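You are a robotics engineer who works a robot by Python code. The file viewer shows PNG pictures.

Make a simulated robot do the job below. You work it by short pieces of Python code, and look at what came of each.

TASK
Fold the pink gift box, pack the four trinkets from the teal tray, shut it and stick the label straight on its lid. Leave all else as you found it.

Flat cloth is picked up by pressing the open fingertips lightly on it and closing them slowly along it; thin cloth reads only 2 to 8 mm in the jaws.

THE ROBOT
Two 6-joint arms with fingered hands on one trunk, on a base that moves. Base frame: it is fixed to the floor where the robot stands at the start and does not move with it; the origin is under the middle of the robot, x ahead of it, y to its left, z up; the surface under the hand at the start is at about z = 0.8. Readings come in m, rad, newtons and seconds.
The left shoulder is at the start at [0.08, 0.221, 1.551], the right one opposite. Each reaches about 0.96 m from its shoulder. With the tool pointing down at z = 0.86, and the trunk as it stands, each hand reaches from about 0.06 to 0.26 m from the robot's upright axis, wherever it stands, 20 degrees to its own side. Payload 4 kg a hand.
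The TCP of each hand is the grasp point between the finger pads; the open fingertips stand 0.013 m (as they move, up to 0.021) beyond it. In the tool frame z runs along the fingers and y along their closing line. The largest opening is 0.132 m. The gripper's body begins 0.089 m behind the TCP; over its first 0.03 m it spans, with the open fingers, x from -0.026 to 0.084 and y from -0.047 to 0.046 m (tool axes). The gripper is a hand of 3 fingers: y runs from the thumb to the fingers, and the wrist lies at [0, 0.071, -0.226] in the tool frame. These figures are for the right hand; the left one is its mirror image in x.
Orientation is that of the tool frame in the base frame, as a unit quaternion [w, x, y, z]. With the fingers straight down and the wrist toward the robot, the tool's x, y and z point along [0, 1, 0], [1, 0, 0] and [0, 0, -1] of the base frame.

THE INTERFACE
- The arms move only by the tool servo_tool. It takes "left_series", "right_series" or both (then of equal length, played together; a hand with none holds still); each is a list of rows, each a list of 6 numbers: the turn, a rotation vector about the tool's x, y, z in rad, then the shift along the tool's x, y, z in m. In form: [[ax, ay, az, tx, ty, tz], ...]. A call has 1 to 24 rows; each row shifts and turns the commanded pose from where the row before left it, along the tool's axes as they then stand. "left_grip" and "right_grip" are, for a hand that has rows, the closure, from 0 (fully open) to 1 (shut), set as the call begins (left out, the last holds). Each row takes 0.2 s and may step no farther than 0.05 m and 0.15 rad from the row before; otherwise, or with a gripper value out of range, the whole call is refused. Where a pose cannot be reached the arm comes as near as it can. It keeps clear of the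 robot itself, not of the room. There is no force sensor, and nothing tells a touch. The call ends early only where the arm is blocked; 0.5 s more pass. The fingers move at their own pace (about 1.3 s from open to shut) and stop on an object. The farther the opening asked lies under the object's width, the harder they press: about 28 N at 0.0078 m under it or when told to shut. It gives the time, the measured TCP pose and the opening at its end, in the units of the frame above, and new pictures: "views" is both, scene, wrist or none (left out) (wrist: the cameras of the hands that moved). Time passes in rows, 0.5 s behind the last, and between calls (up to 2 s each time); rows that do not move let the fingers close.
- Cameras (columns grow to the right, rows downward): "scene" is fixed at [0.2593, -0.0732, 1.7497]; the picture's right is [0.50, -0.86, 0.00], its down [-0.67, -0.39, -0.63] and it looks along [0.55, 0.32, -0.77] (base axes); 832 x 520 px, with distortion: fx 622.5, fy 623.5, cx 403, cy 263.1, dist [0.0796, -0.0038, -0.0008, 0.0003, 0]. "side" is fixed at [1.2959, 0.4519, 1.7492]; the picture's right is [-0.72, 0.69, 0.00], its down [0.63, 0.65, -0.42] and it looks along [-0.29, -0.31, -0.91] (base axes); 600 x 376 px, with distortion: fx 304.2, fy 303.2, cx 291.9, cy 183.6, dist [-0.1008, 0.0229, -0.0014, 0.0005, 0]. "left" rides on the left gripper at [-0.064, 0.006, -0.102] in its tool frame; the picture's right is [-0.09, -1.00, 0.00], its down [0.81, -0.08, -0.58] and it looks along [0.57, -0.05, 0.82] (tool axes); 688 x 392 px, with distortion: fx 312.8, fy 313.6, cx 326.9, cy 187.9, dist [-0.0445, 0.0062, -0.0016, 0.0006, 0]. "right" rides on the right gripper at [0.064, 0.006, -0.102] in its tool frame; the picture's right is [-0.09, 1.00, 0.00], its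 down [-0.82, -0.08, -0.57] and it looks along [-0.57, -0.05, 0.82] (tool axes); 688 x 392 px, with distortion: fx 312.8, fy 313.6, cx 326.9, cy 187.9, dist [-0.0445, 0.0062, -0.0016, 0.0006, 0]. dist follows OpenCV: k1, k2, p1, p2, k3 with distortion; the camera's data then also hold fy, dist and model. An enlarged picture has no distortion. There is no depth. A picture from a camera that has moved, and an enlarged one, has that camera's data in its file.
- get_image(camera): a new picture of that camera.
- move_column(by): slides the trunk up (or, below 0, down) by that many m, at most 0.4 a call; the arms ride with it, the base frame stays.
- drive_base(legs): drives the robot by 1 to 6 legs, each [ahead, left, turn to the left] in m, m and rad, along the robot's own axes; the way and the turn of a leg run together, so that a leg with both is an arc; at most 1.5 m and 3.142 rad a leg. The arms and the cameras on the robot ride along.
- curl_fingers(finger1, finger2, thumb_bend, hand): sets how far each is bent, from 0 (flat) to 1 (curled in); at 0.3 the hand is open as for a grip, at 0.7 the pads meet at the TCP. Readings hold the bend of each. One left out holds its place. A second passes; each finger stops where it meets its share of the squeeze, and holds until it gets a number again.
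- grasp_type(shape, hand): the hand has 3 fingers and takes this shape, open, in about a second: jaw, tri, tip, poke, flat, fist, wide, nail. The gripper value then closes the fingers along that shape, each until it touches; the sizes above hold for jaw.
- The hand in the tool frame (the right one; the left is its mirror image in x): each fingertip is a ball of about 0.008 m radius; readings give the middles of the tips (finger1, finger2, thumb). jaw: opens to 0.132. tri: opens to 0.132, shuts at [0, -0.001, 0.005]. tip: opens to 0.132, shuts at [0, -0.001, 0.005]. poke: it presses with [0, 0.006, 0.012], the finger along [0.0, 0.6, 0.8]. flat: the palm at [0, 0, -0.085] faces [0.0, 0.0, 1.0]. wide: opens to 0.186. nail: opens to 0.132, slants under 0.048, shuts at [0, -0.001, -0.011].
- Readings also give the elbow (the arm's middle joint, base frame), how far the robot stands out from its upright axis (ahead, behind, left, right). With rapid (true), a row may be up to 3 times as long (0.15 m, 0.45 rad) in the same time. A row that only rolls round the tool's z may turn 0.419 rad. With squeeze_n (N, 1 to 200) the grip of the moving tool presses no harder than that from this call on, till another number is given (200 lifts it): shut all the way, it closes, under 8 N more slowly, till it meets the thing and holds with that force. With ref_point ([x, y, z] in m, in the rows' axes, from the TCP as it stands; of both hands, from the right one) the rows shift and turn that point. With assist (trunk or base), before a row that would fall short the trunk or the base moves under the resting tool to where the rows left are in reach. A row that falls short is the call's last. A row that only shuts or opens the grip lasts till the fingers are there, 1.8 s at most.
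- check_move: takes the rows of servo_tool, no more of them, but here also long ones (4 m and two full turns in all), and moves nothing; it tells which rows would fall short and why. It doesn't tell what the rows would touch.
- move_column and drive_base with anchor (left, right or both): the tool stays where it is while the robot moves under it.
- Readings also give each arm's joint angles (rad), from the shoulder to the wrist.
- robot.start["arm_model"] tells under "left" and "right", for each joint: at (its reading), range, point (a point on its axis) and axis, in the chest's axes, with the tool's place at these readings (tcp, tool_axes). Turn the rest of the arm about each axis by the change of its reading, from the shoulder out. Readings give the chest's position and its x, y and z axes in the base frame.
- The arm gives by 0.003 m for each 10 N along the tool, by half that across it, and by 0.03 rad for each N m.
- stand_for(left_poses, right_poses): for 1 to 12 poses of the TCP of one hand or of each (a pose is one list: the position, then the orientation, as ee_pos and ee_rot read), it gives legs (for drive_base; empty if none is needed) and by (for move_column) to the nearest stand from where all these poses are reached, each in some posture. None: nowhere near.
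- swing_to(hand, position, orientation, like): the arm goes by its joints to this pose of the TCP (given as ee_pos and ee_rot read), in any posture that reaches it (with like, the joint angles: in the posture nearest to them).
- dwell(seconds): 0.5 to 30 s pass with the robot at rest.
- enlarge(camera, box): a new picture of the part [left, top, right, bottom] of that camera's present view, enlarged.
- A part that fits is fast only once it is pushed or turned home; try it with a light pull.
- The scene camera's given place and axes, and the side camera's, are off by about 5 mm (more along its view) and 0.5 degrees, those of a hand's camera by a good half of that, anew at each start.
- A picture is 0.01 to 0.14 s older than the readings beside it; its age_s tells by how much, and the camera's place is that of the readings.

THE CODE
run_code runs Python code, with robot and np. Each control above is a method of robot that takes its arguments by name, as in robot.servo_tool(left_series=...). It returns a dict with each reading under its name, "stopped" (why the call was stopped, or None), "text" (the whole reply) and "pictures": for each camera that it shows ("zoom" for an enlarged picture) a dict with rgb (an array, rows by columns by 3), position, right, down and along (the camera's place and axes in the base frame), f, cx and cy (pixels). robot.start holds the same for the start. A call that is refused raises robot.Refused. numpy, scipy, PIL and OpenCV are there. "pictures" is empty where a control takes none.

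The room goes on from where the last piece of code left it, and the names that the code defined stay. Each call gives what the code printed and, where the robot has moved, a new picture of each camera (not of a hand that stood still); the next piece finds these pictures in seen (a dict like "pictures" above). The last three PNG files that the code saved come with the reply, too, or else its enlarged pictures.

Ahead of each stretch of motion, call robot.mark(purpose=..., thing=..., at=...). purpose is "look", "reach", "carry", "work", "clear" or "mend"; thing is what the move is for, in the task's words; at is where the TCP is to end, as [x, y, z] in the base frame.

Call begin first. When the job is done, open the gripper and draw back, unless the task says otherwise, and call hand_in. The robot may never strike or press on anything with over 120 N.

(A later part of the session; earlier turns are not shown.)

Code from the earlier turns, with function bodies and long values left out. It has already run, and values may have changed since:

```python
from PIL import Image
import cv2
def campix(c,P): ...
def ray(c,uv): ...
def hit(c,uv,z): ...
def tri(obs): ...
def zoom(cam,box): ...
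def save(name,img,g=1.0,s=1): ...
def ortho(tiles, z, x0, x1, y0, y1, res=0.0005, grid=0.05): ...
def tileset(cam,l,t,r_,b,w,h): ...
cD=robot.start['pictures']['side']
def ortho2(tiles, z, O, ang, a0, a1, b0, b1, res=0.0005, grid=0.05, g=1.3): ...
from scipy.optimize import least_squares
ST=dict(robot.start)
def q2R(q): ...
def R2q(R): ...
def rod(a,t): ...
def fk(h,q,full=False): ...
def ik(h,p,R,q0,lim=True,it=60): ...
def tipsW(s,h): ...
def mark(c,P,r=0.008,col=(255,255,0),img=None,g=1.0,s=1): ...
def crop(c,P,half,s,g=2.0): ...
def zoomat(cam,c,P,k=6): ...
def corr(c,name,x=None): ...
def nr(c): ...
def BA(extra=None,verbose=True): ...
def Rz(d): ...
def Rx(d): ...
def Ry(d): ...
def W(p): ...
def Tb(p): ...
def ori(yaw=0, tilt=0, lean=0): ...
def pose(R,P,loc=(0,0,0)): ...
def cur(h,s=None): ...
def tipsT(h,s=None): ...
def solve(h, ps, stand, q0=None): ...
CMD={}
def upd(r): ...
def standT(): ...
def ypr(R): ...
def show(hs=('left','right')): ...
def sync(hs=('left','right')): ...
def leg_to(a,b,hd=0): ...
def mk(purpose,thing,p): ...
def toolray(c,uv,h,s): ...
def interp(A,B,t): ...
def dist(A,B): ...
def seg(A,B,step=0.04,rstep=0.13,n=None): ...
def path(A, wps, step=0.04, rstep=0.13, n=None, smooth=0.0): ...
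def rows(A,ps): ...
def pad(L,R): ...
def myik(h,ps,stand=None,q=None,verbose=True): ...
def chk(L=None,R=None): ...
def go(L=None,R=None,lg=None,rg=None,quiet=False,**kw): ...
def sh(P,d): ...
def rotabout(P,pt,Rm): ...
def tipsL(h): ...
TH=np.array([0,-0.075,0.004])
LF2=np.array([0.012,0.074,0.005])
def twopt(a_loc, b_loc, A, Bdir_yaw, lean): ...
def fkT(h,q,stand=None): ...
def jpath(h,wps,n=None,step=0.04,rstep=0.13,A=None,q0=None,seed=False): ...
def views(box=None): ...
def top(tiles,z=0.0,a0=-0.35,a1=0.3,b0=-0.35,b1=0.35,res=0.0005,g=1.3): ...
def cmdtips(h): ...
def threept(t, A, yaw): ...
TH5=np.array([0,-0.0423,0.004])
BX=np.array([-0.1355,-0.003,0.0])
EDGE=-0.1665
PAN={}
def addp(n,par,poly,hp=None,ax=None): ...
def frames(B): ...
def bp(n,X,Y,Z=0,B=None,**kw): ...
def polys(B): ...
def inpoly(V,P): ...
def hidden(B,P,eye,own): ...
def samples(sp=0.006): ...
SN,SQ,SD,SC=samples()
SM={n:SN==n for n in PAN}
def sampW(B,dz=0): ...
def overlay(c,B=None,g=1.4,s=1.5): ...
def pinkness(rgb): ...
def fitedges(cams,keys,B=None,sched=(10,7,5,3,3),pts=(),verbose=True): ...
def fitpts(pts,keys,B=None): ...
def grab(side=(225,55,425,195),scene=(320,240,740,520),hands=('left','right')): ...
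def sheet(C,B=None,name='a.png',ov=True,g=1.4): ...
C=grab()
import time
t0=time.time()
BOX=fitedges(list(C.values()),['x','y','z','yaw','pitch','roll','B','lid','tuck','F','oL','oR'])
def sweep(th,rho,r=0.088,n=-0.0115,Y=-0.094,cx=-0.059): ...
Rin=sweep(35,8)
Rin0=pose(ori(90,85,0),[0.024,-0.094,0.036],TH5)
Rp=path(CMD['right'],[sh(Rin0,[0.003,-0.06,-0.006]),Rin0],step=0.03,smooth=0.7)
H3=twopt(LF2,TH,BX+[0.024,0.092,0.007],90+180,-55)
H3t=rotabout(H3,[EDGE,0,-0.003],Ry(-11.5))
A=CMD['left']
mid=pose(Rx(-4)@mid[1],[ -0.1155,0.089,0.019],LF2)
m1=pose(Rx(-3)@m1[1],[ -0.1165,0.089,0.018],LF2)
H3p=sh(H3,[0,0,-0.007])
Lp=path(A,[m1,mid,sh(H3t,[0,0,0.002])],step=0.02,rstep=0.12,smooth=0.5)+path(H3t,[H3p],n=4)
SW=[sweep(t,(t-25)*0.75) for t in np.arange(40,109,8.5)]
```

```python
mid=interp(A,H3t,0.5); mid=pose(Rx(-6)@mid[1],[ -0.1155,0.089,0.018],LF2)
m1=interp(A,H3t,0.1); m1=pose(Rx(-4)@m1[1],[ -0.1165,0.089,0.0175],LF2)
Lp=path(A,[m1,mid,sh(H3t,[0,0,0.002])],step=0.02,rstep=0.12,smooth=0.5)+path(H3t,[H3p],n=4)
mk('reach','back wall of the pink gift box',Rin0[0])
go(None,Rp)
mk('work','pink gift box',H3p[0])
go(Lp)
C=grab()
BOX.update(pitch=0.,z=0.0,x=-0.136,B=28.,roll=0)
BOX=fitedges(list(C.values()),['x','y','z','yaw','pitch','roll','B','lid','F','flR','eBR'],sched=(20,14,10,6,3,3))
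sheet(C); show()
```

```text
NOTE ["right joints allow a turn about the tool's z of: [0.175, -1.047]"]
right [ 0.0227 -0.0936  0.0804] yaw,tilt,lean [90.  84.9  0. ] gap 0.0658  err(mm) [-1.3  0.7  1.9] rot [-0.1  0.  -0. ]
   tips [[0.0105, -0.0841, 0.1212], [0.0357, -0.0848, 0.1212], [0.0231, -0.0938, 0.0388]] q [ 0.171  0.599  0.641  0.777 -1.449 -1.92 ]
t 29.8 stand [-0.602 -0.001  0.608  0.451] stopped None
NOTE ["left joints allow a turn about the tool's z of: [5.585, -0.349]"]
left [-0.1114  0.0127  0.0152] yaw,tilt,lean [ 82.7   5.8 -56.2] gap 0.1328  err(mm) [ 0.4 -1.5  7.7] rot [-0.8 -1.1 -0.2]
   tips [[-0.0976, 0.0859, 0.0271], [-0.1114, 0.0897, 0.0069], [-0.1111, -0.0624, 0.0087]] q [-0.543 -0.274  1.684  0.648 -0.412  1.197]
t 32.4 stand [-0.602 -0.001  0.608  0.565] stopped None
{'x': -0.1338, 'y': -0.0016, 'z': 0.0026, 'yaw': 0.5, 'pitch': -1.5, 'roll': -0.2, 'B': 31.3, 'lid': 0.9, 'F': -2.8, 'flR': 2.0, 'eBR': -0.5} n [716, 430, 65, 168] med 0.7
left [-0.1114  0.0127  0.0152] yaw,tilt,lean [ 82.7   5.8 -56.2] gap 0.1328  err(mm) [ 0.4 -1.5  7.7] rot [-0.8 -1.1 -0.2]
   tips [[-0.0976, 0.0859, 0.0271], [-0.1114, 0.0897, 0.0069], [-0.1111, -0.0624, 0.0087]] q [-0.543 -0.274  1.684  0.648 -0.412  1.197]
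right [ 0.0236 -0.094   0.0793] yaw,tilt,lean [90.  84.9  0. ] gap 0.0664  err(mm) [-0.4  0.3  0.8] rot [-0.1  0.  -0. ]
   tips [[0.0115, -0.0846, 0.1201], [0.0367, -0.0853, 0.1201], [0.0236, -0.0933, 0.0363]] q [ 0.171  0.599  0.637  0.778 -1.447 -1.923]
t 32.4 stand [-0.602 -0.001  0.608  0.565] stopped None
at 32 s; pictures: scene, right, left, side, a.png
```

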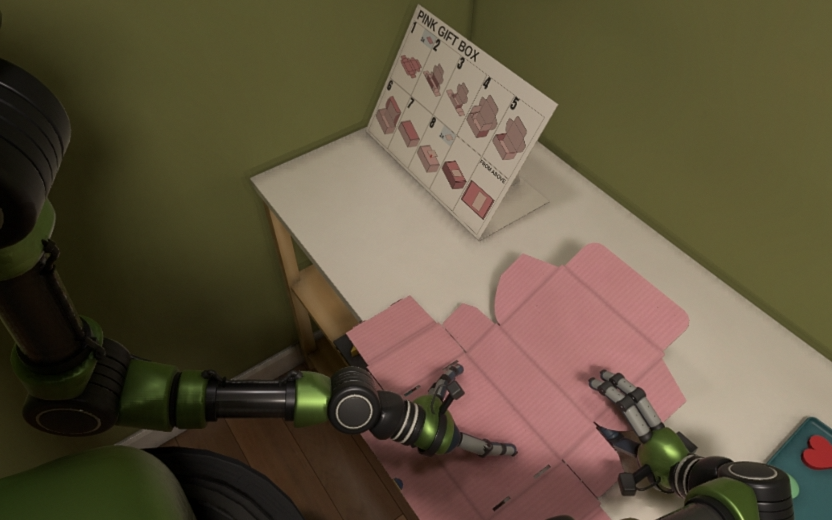

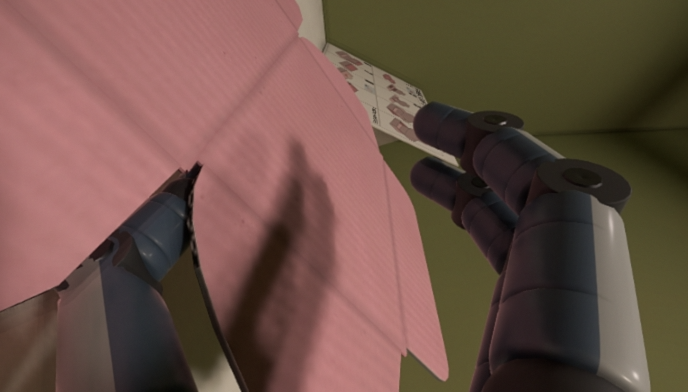

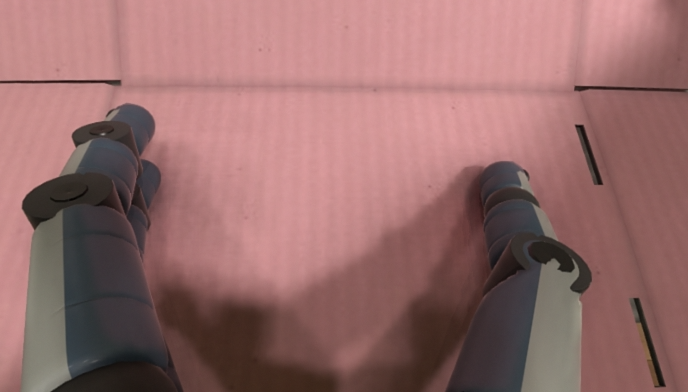

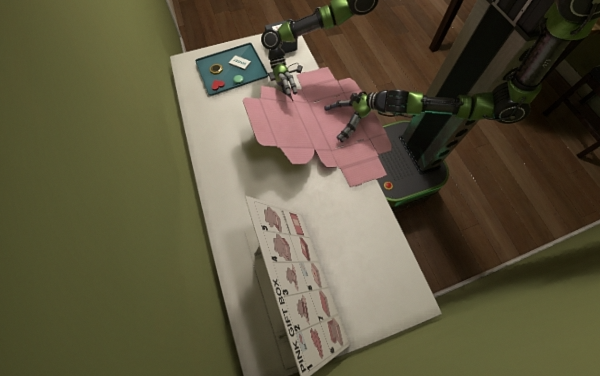

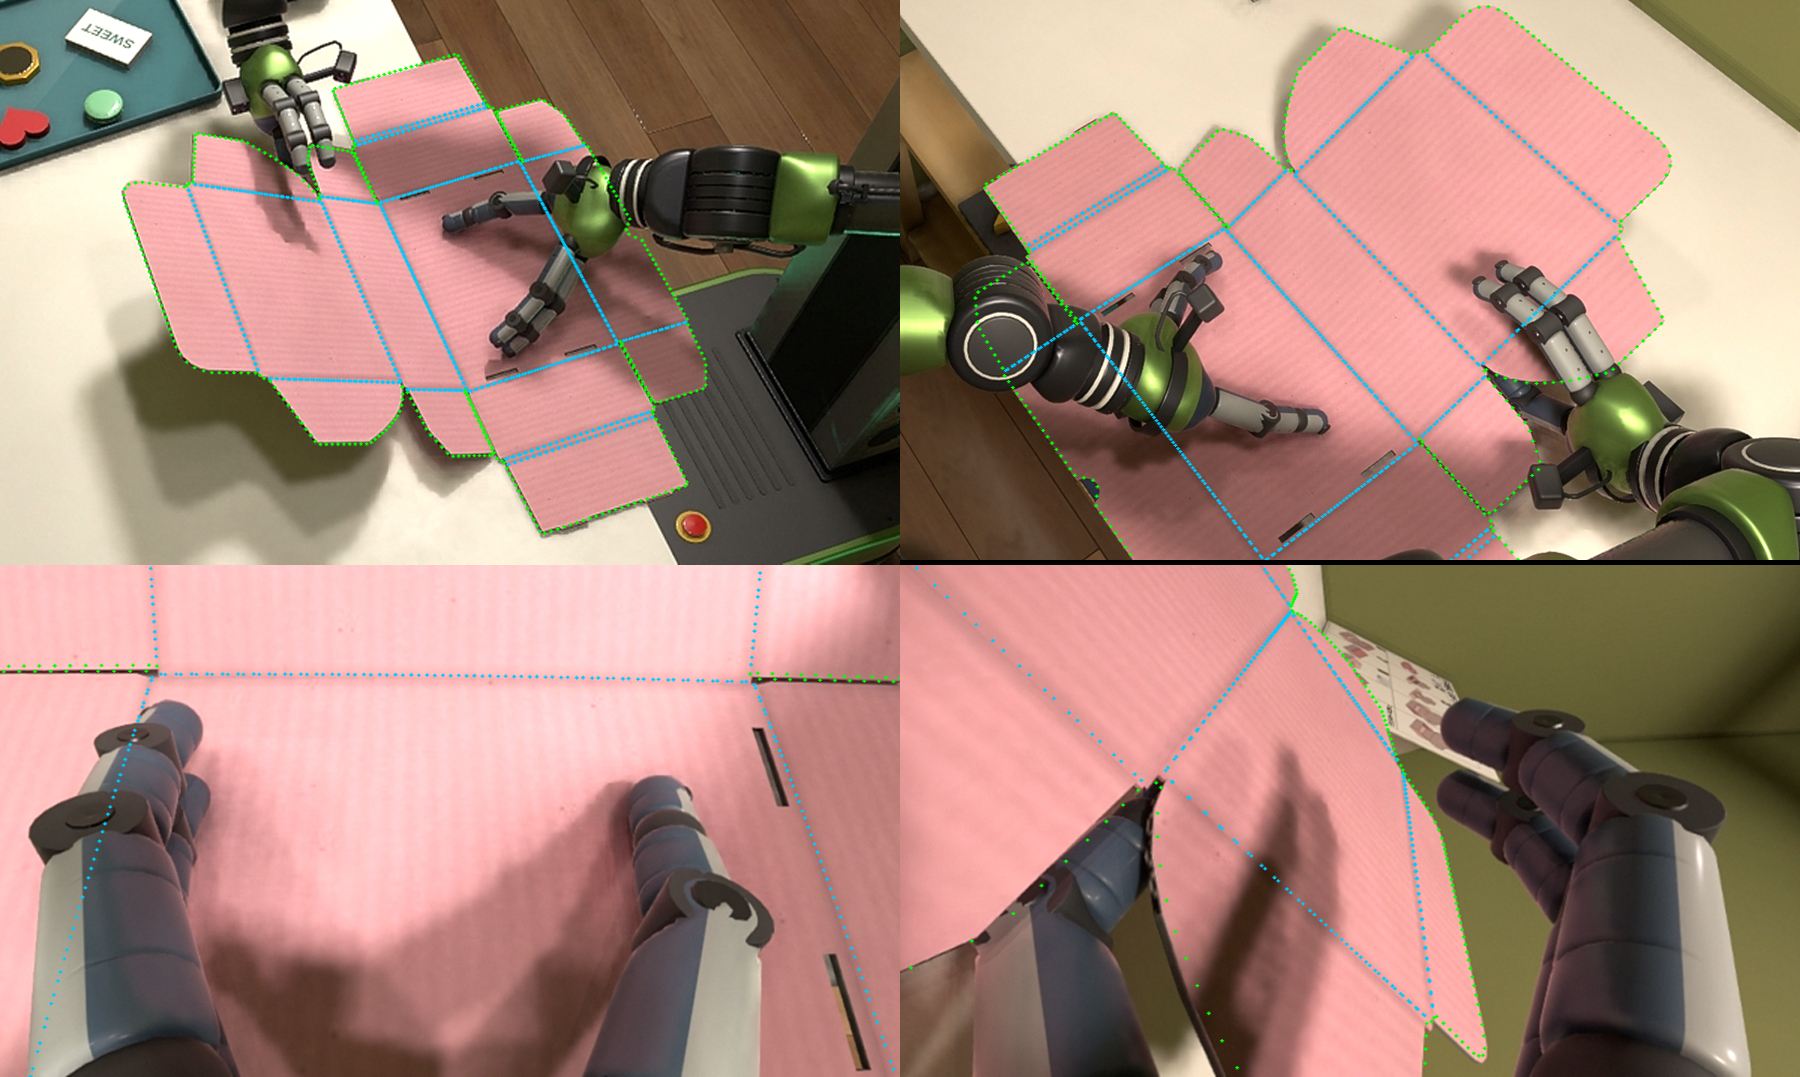

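```python
ths=[36,44,53,62,71,80,89,97,103,106]
SW=[sweep(t,(t-28)*0.75,r=0.088+0.003*min(1,(t-30)/40),cx=-0.058) for t in ths]
back=[sweep(t,58.5-(106-t)*0.3,r=0.091,cx=-0.058) for t in [100,91,82]]
chk(None,SW+back)
mk('work','back wall of the pink gift box',SW[-1][0])
go(None,SW+[SW[-1]]+back)
C=grab()
BOX.update(pitch=0.,z=0.001,B=86.,roll=0,F=0,flR=0)
BOX=fitedges(list(C.values()),['x','y','yaw','B','lid','flR','eBR'],sched=(25,20,14,10,6,3,3))
sheet(C); show()
```

```text
right 13 rows; ik err 0.0000 margin,row,joint (np.float64(0.34), 9, 5) max dq 0.18 q end [ 0.24  0.06  1.43  1.1  -1.15 -2.5 ]
right_series max step 0.018 turn 0.118
every row is in reach
NOTE ["right joints allow a turn about the tool's z of: [1.571, -0.349]"]
right [-0.0676 -0.0966  0.114 ] yaw,tilt,lean [ 90.2  85.1 -51.5] gap 0.0658  err(mm) [-0.5 -2.3 -0.1] rot [ 0.  -0.2  0.2]
   tips [[-0.1072, -0.0874, 0.1299], [-0.0915, -0.088, 0.1496], [-0.0346, -0.096, 0.0876]] q [ 0.243  0.059  1.428  1.108 -1.155 -2.513]
t 36.8 stand [-0.605 -0.001  0.607  0.451] stopped None
{'x': -0.1352, 'y': -0.0006, 'yaw': 0.5, 'B': 79.7, 'lid': 4.3, 'flR': -1.5, 'eBR': 6.9} n [739, 507, 151, 198] med 1.0
left [-0.1112  0.0128  0.0148] yaw,tilt,lean [ 82.8   6.1 -55.8] gap 0.131  err(mm) [ 0.6 -1.4  7.3] rot [-0.6 -0.7  0.1]
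   tips [[-0.0977, 0.086, 0.0268], [-0.1107, 0.0869, 0.0066], [-0.1106, -0.0637, 0.009]] q [-0.543 -0.269  1.682  0.63  -0.417  1.215]
right [-0.0676 -0.0966  0.114 ] yaw,tilt,lean [ 90.2  85.1 -51.5] gap 0.0658  err(mm) [-0.5 -2.3 -0.1] rot [ 0.  -0.2  0.2]
   tips [[-0.1072, -0.0874, 0.1299], [-0.0915, -0.088, 0.1496], [-0.0346, -0.096, 0.0876]] q [ 0.243  0.059  1.428  1.108 -1.155 -2.513]
t 36.8 stand [-0.605 -0.001  0.607  0.451] stopped None
at 37 s; pictures: scene, right, side, a.png
```

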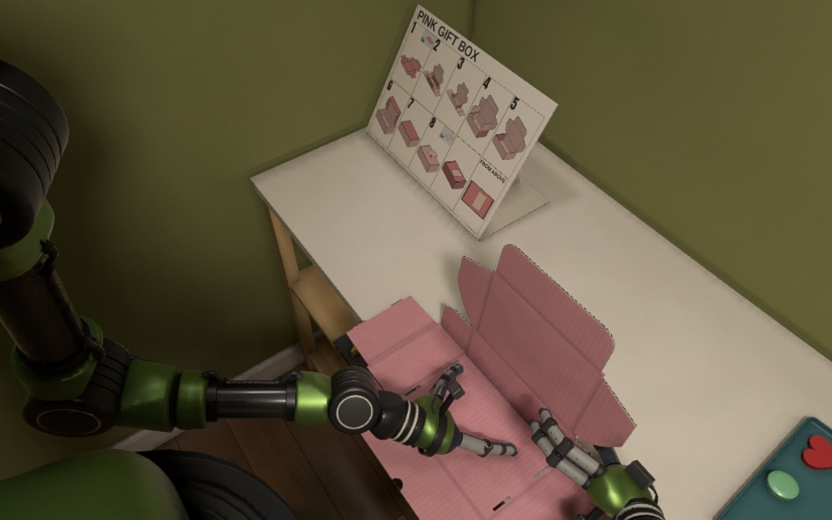

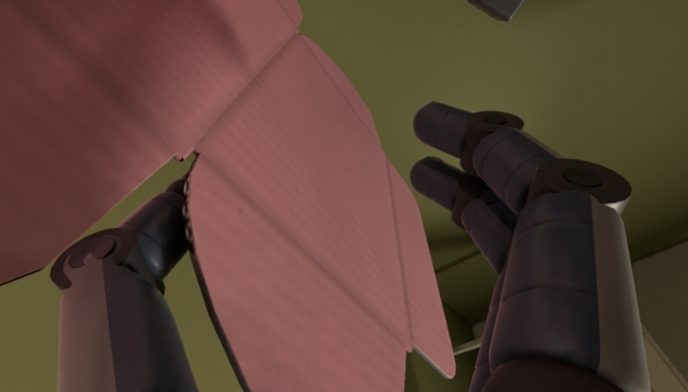

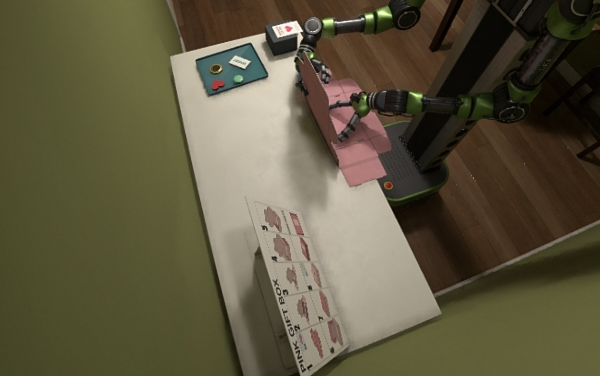

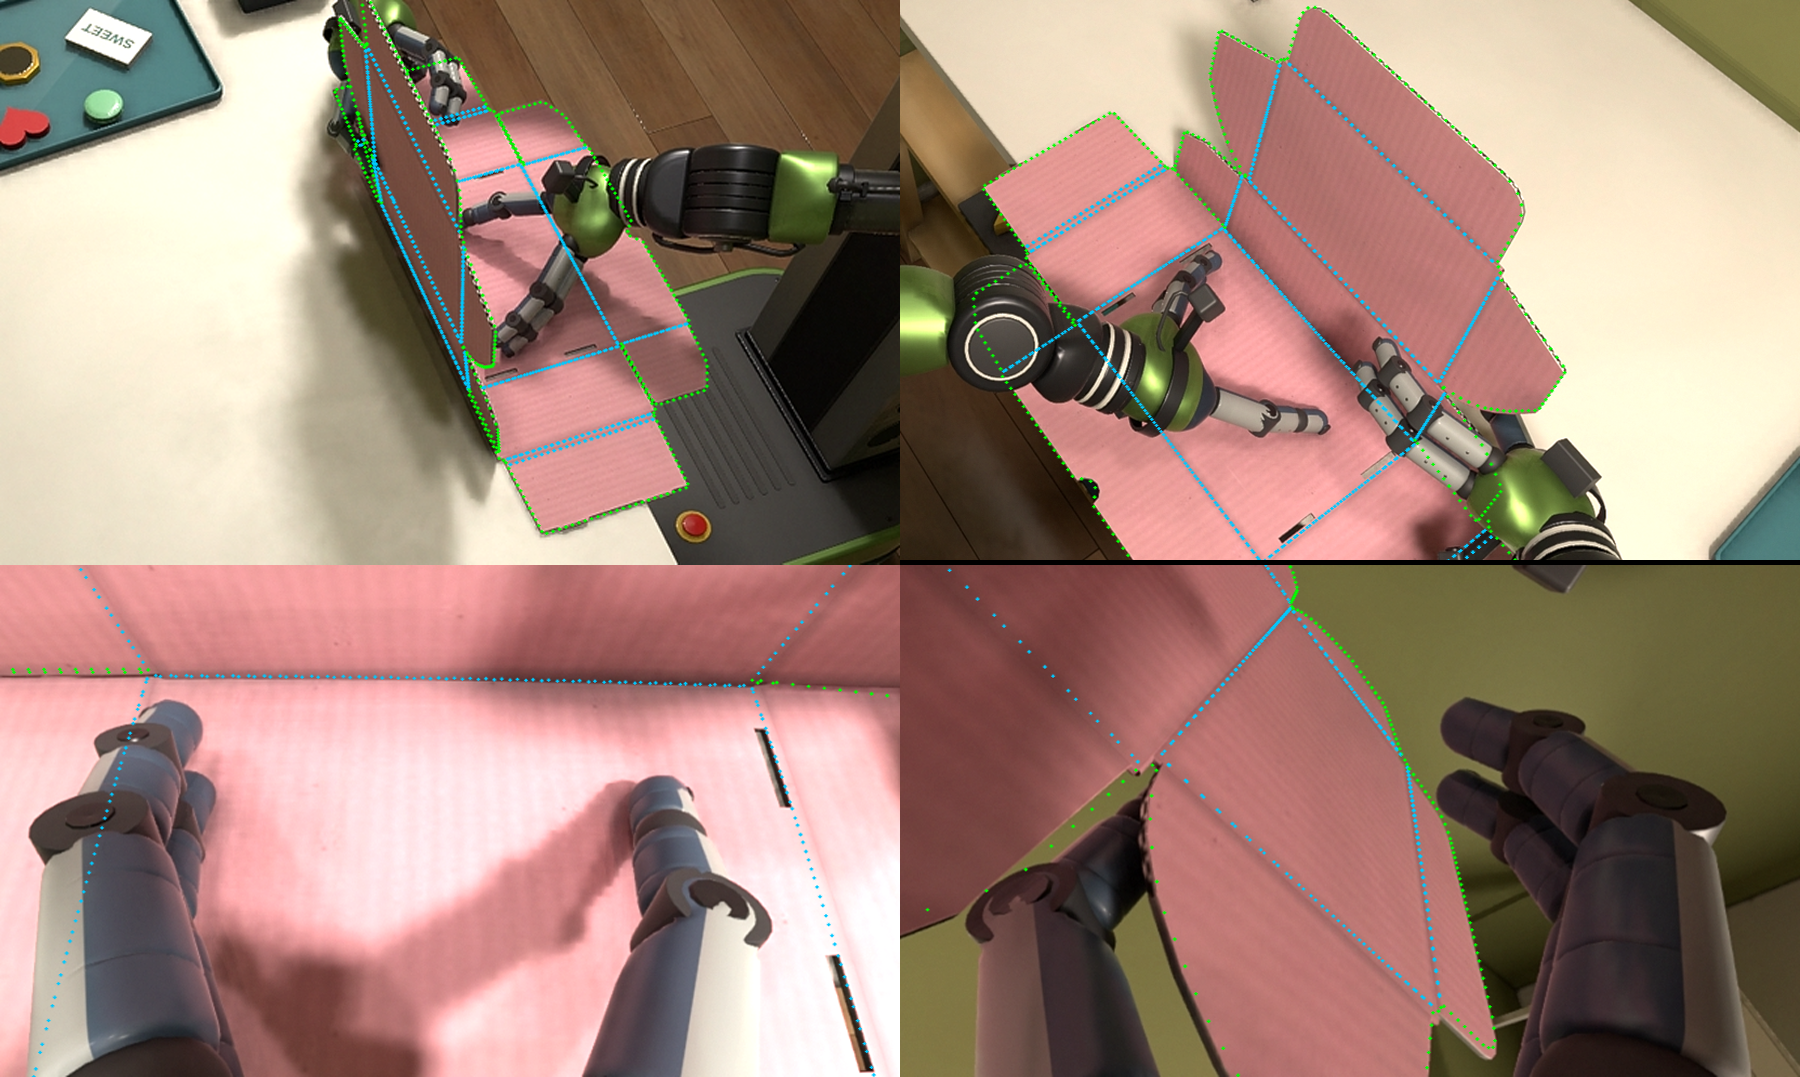

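```python
def sw2(t): return sweep(t,np.interp(t,[60,82,106,120],[45,51.3,58.5,61]),r=0.090,cx=-0.0587)
fw=[sw2(t) for t in [90,100,109,116,119]]
mk('work','back wall of the pink gift box',fw[-1][0])
chk(None,fw)
go(None,fw+[fw[-1]]*2)
C=grab()
BOX.update(B=116.)
BOX=fitedges(list(C.values()),['x','y','yaw','B','lid','flR','eBR'],sched=(20,14,10,6,3,3))
sheet(C,name='b.png'); print(ST['right_fingertips'],ST['right_bend'])
go(None,[sw2(t) for t in [113,102,90,79,70]])
C=grab()
BOX.update(B=78.)
BOX=fitedges(list(C.values()),['x','y','yaw','B','lid','flR','eBR'],sched=(30,25,20,14,10,6,3,3))
sheet(C); print(ST['right_fingertips'],ST['right_bend'])
```

```text
right 5 rows; ik err 0.0000 margin,row,joint (np.float64(0.26), 4, 5) max dq 0.07 q end [ 0.29 -0.11  1.55  1.24 -1.11 -2.74]
right_series max step 0.017 turn 0.052
every row is in reach
NOTE ["right joints allow a turn about the tool's z of: [1.571, -0.175]"]
right [-0.13   -0.0953  0.1028] yaw,tilt,lean [ 90.3  84.8 -61. ] gap 0.0661  err(mm) [-0.6 -1.  -1.2] rot [-0.1 -0.2  0.1]
   tips [[-0.1716, -0.0859, 0.1119], [-0.1594, -0.0866, 0.1339], [-0.093, -0.0948, 0.0822]] q [ 0.291 -0.113  1.55   1.244 -1.121 -2.751]
t 38.4 stand [-0.605 -0.001  0.607  0.451] stopped None
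{'x': -0.1337, 'y': -0.0008, 'yaw': 0.6, 'B': 113.5, 'lid': 9.0, 'flR': 1.5, 'eBR': -0.6} n [587, 572, 119, 209] med 0.84
[[0.0122, 0.0415, 0.0058], [-0.013, 0.0414, 0.0051], [0.0001, -0.0421, 0.0042]] [0.5, 0.5, 0.5]
NOTE ["right joints allow a turn about the tool's z of: [1.571, -0.349]"]
right [-0.0468 -0.094   0.1062] yaw,tilt,lean [ 90.3  85.1 -48.1] gap 0.0673  err(mm) [ 1.8  0.3 -1.9] rot [ 0.  -0.3  0.3]
   tips [[-0.0854, -0.0848, 0.1244], [-0.0685, -0.0855, 0.1431], [-0.015, -0.0936, 0.0766]] q [ 0.227  0.124  1.34   1.08  -1.155 -2.471]
t 40.1 stand [-0.605 -0.001  0.607  0.451] stopped None
{'x': -0.1355, 'y': -0.0007, 'yaw': 0.5, 'B': 65.0, 'lid': 28.8, 'flR': -14.0, 'eBR': -3.7} n [596, 393, 152, 115] med 0.83
[[0.0122, 0.0415, 0.0058], [-0.013, 0.0414, 0.0051], [0.0008, -0.0432, 0.004]] [0.5, 0.5, 0.49]
at 40 s; pictures: scene, right, side, b.png, a.png
```

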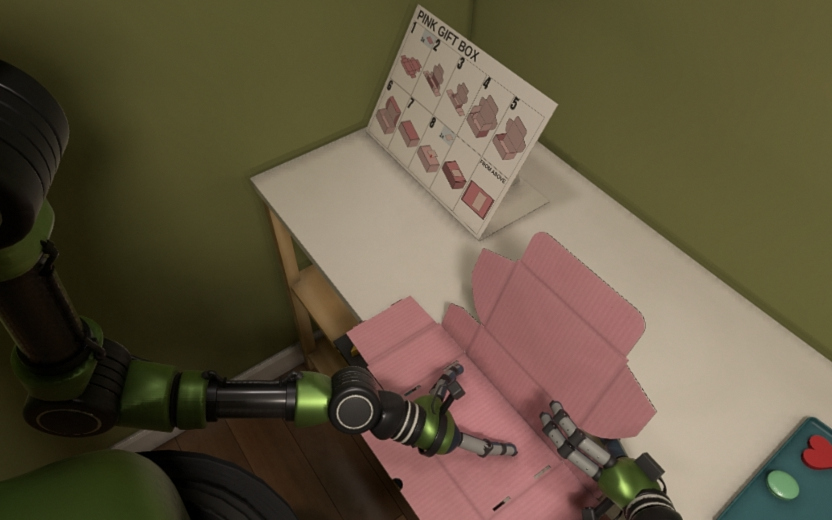

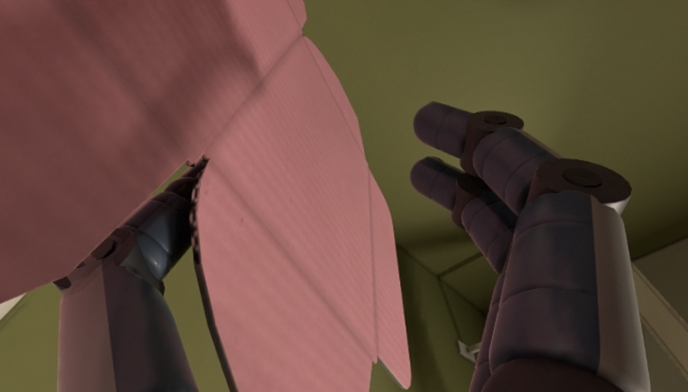

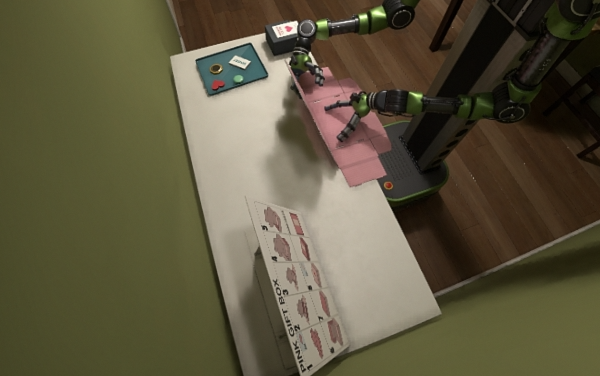

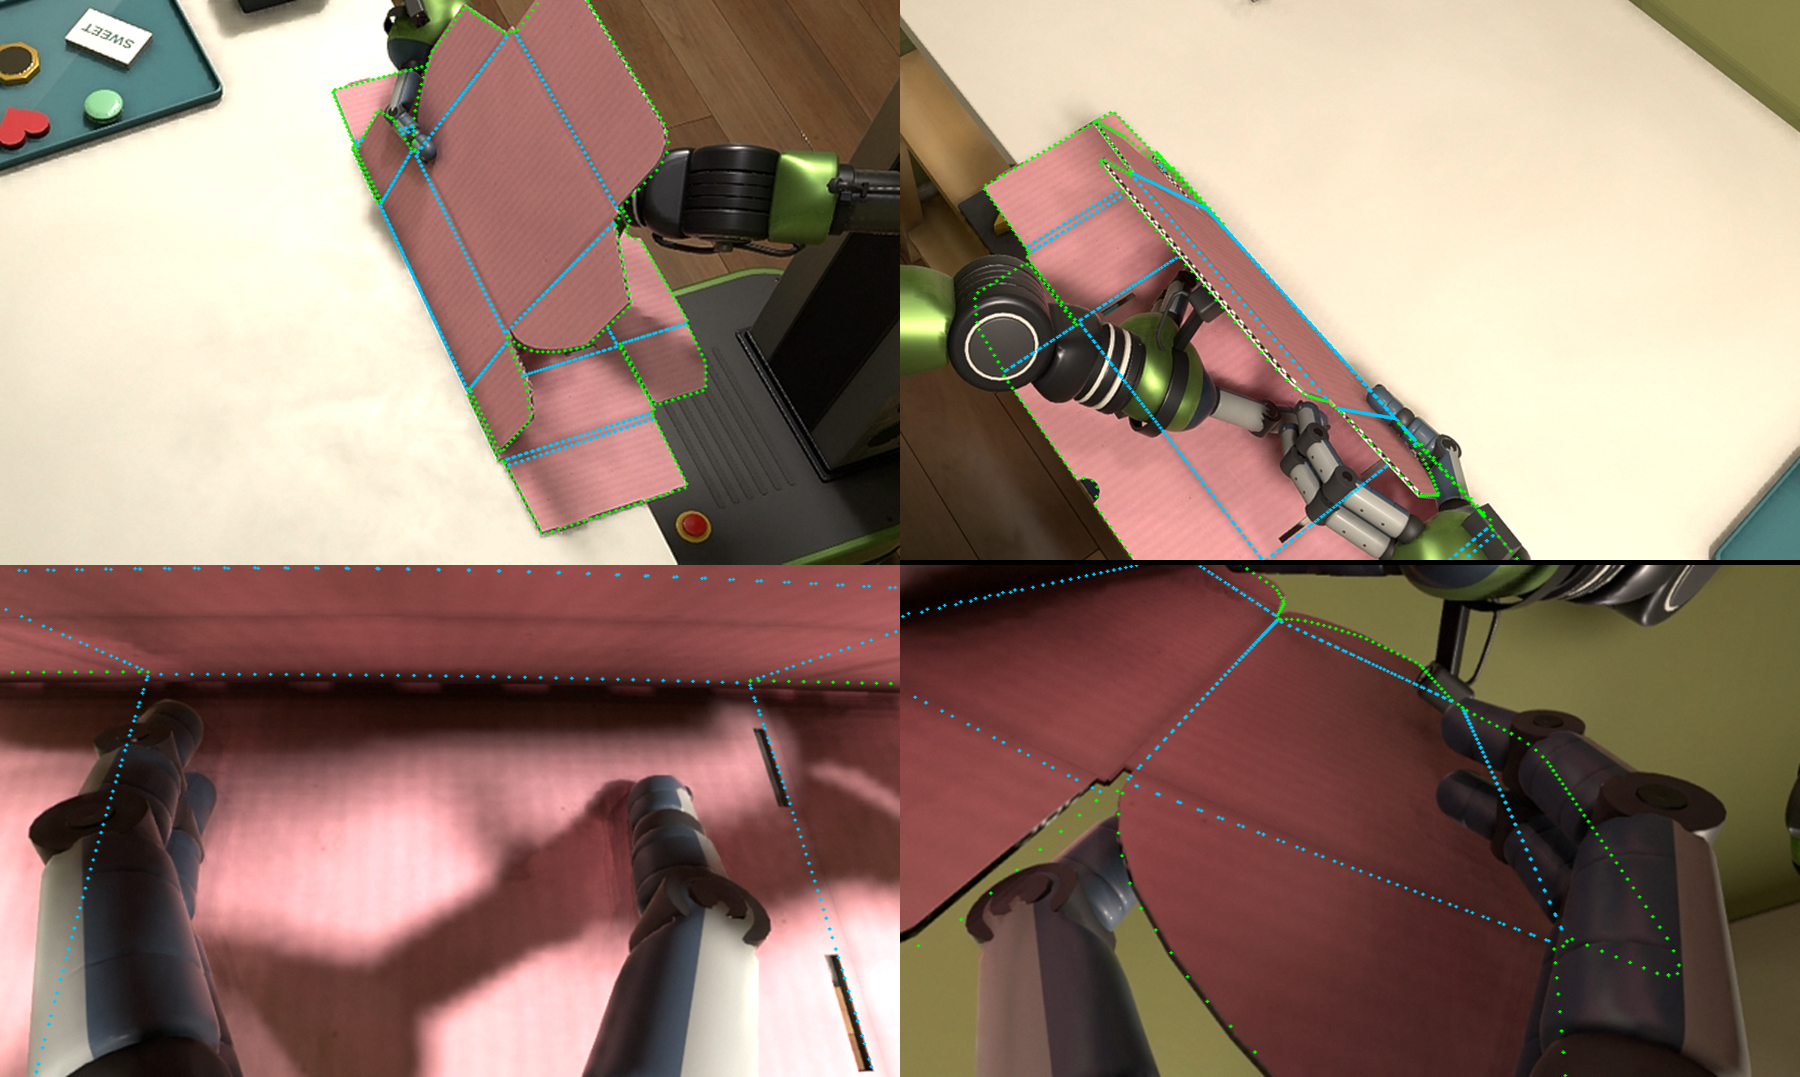

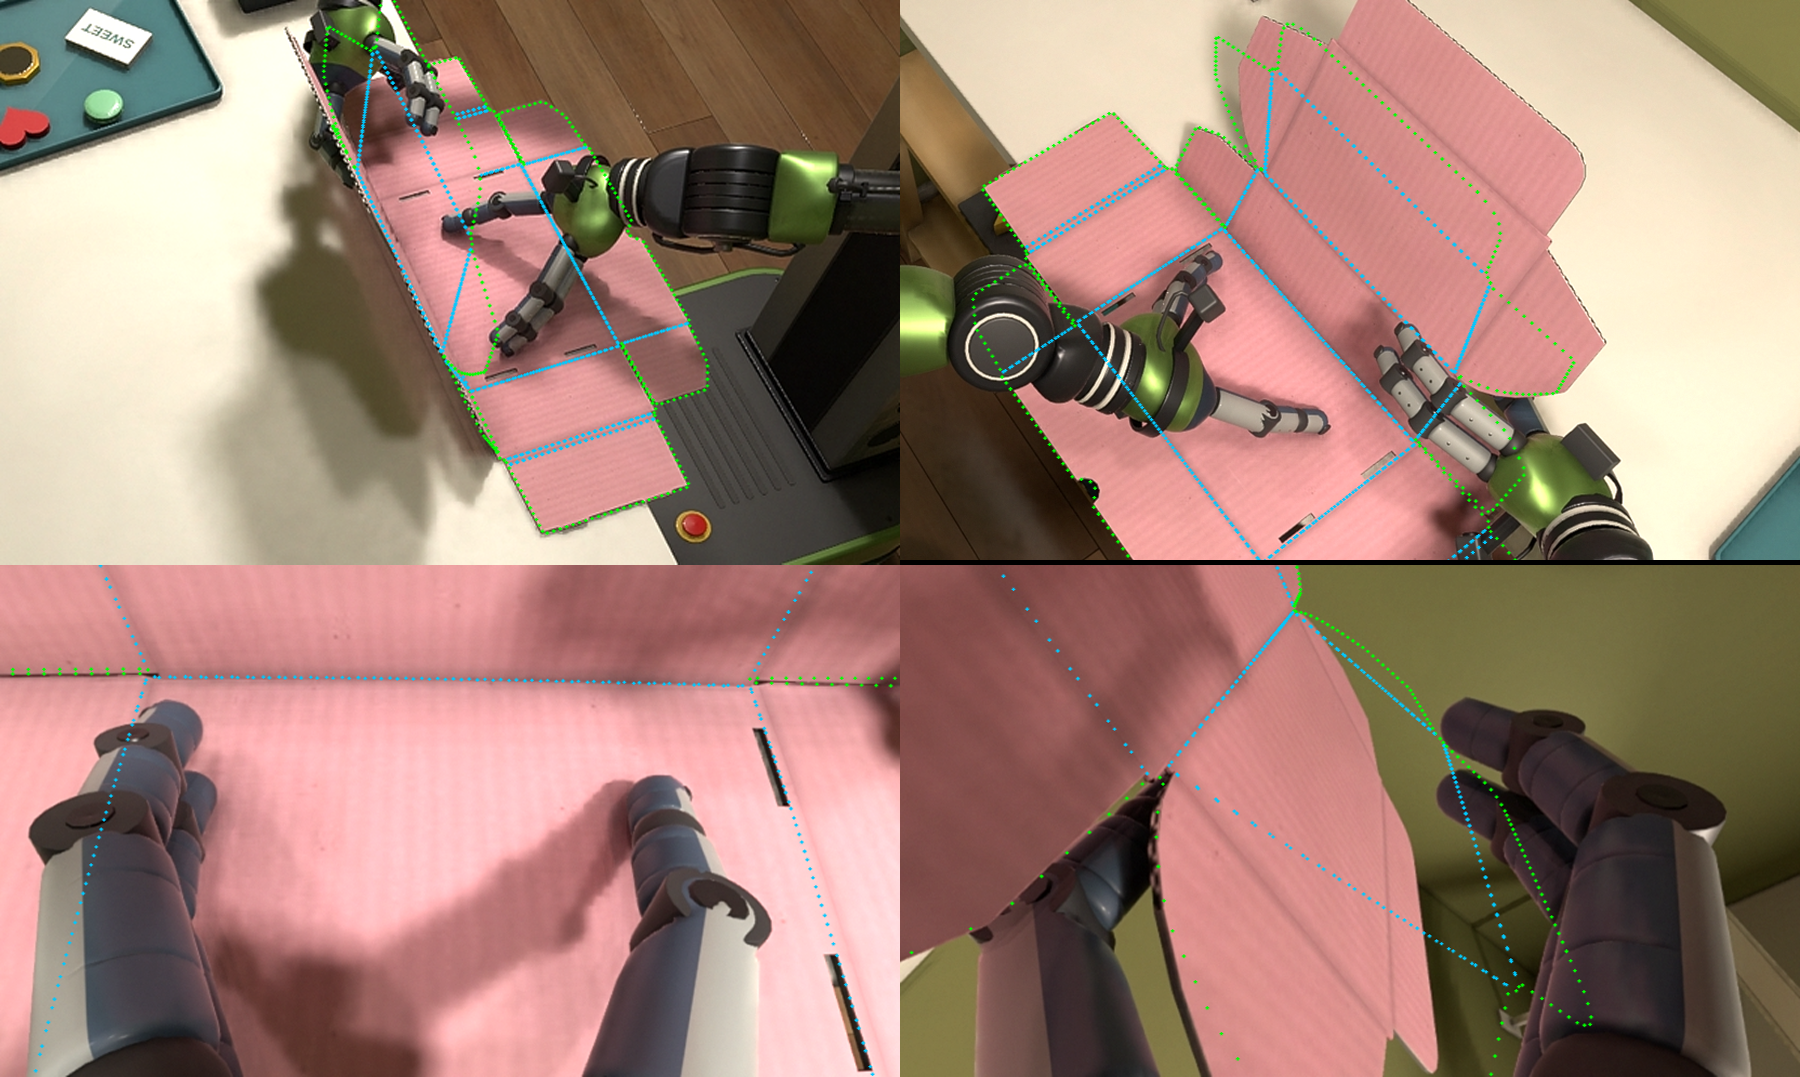

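```python
BOX.update(B=66.,lid=3.,flR=0.,eBR=0.)
BOX=fitedges(list(C.values()),['x','y','yaw','B','lid','flR','eBR','tuck','flL','eBL'],sched=(10,6,3,3))
C2=grab()
B2=fitedges(list(C2.values()),['x','y','yaw','B','lid','flR','eBR','tuck','flL','eBL'],sched=(6,3,3))
zq=corr(zoom('right',[30,120,260,330]),'right'); zs=corr(zoomat('side',corr(cD,'side'),tipsW(ST,'right')[2]),'side')
sheet({'a':C2['side'],'b':C2['scene'],'c':zq,'d':zs},g=1.6)
t,R=frames(BOX)['lid']; print((tipsT('right')[2]-t)@R)
```

```text
{'x': -0.1354, 'y': -0.001, 'yaw': 0.6, 'B': 65.7, 'lid': 5.0, 'flR': 1.4, 'eBR': -4.7, 'tuck': 0.6, 'flL': 1.3, 'eBL': 0.1} n [786, 486, 153, 183] med 0.77
{'x': -0.1355, 'y': -0.0008, 'yaw': 0.6, 'B': 65.8, 'lid': 4.8, 'flR': 3.4, 'eBR': -2.6, 'tuck': 0.7, 'flL': 1.3, 'eBL': -0.1} n [798, 509, 151, 171] med 0.73
[ 0.1631 -0.0939 -0.0095]
at 40 s; pictures: a.png
```

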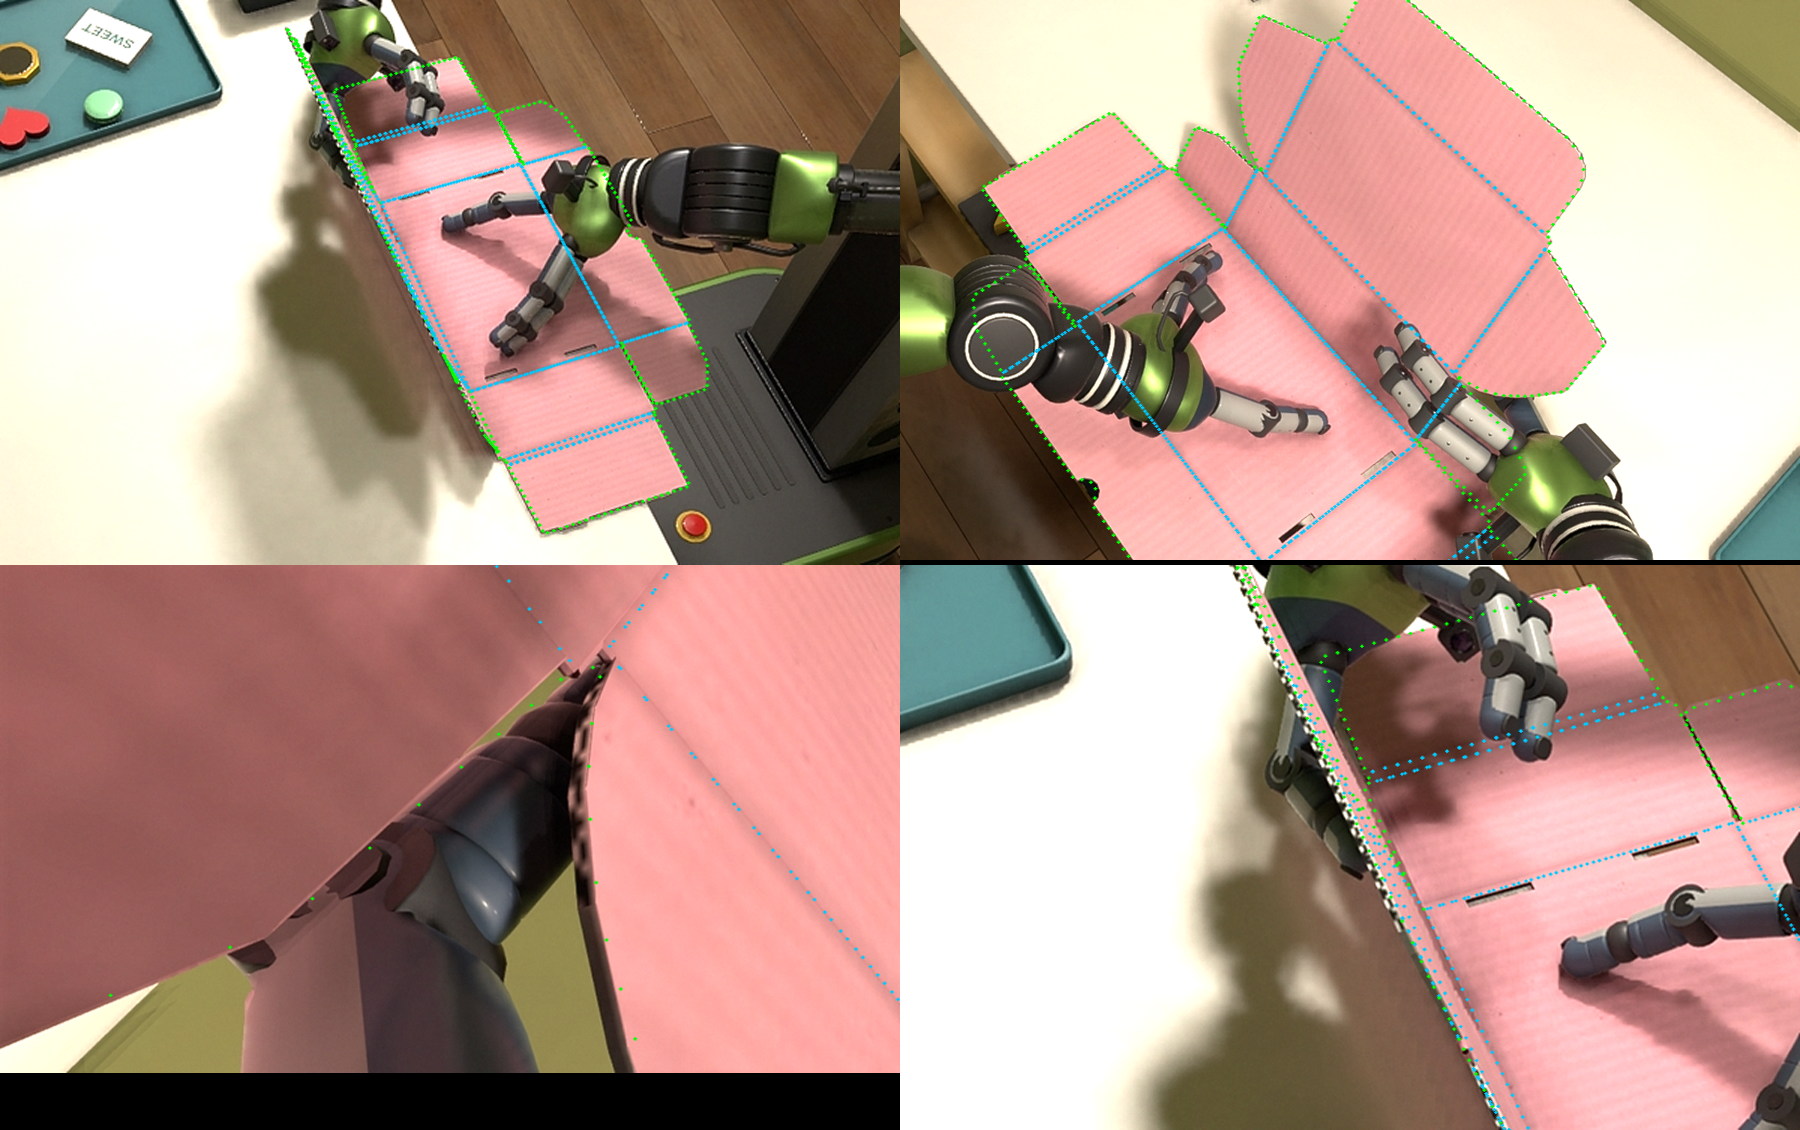

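```python
def sw3(t): return sweep(t,np.interp(t,[30,70],[25,47.9]),r=0.090,cx=-0.0587)
mk('clear','back wall of the pink gift box',sw3(48)[0])
go(None,[sw3(t) for t in [64,56,48]])
C=grab()
def tryfit(C,key,vals,keys,sched=(8,5,3)):
    best=None
    for v in vals:
        B=dict(BOX); B[key]=v; sc=score(C,B)
        if best is None or sc>best[0]: best=(sc,B)
    return fitedges(list(C.values()),keys,best[1],sched=sched)
def score(C,B):
    P,D=sampW(B,-0.0005); tot=0
    for c in C.values():
        if 'gm' not in c:
            pk=cv2.GaussianBlur(pinkness(c['rgb']),(0,0),2.5); c['gm']=(cv2.Sobel(pk,cv2.CV_32F,1,0),cv2.Sobel(pk,cv2.CV_32F,0,1))
        Pw=W(P); dep=(Pw-c['position'])@c['along']; ok=~hidden(B,P,Tb(c['position']),SN)&(dep>0.5*np.linalg.norm(Pw-c['position'],axis=1))
        uv=campix(c,Pw[ok]); t=campix(c,W(P[ok]+D[ok]*0.001))-uv; t/=np.linalg.norm(t,axis=1)[:,None]+1e-9
        h,w=c['gm'][0].shape; m=(uv[:,0]>1)&(uv[:,0]<w-2)&(uv[:,1]>1)&(uv[:,1]<h-2); u=np.round(uv[m]).astype(int); t=t[m]
        tot+=np.minimum(np.abs(c['gm'][0][u[:,1],u[:,0]]*t[:,1]-c['gm'][1][u[:,1],u[:,0]]*t[:,0]),0.5).sum()
    return tot
BOX=tryfit(C,'B',np.arange(35,70,1.0),['x','y','yaw','B','lid','flR','eBR'])
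sheet(C); t,R=frames(BOX)['lid']; print((tipsT('right')[2]-t)@R)
```

```text
NOTE ["right joints allow a turn about the tool's z of: [1.396, -0.524]"]
right [-0.0138 -0.0955  0.0911] yaw,tilt,lean [ 90.6  84.8 -35.3] gap 0.0658  err(mm) [ 0.7 -1.2 -1.8] rot [-0.2 -0.   0.5]
   tips [[-0.0475, -0.0863, 0.1173], [-0.0269, -0.0868, 0.1319], [0.0101, -0.0953, 0.0559]] q [ 0.206  0.267  1.15   0.969 -1.222 -2.302]
t 41.3 stand [-0.605 -0.001  0.607  0.451] stopped None
{'x': -0.1354, 'y': -0.0013, 'yaw': 0.5, 'B': 45.7, 'lid': 2.9, 'flR': 2.7, 'eBR': 1.0} n [719, 448, 101, 168] med 0.78
[ 0.1635 -0.0951 -0.0114]
at 41 s; pictures: scene, right, side, a.png
```

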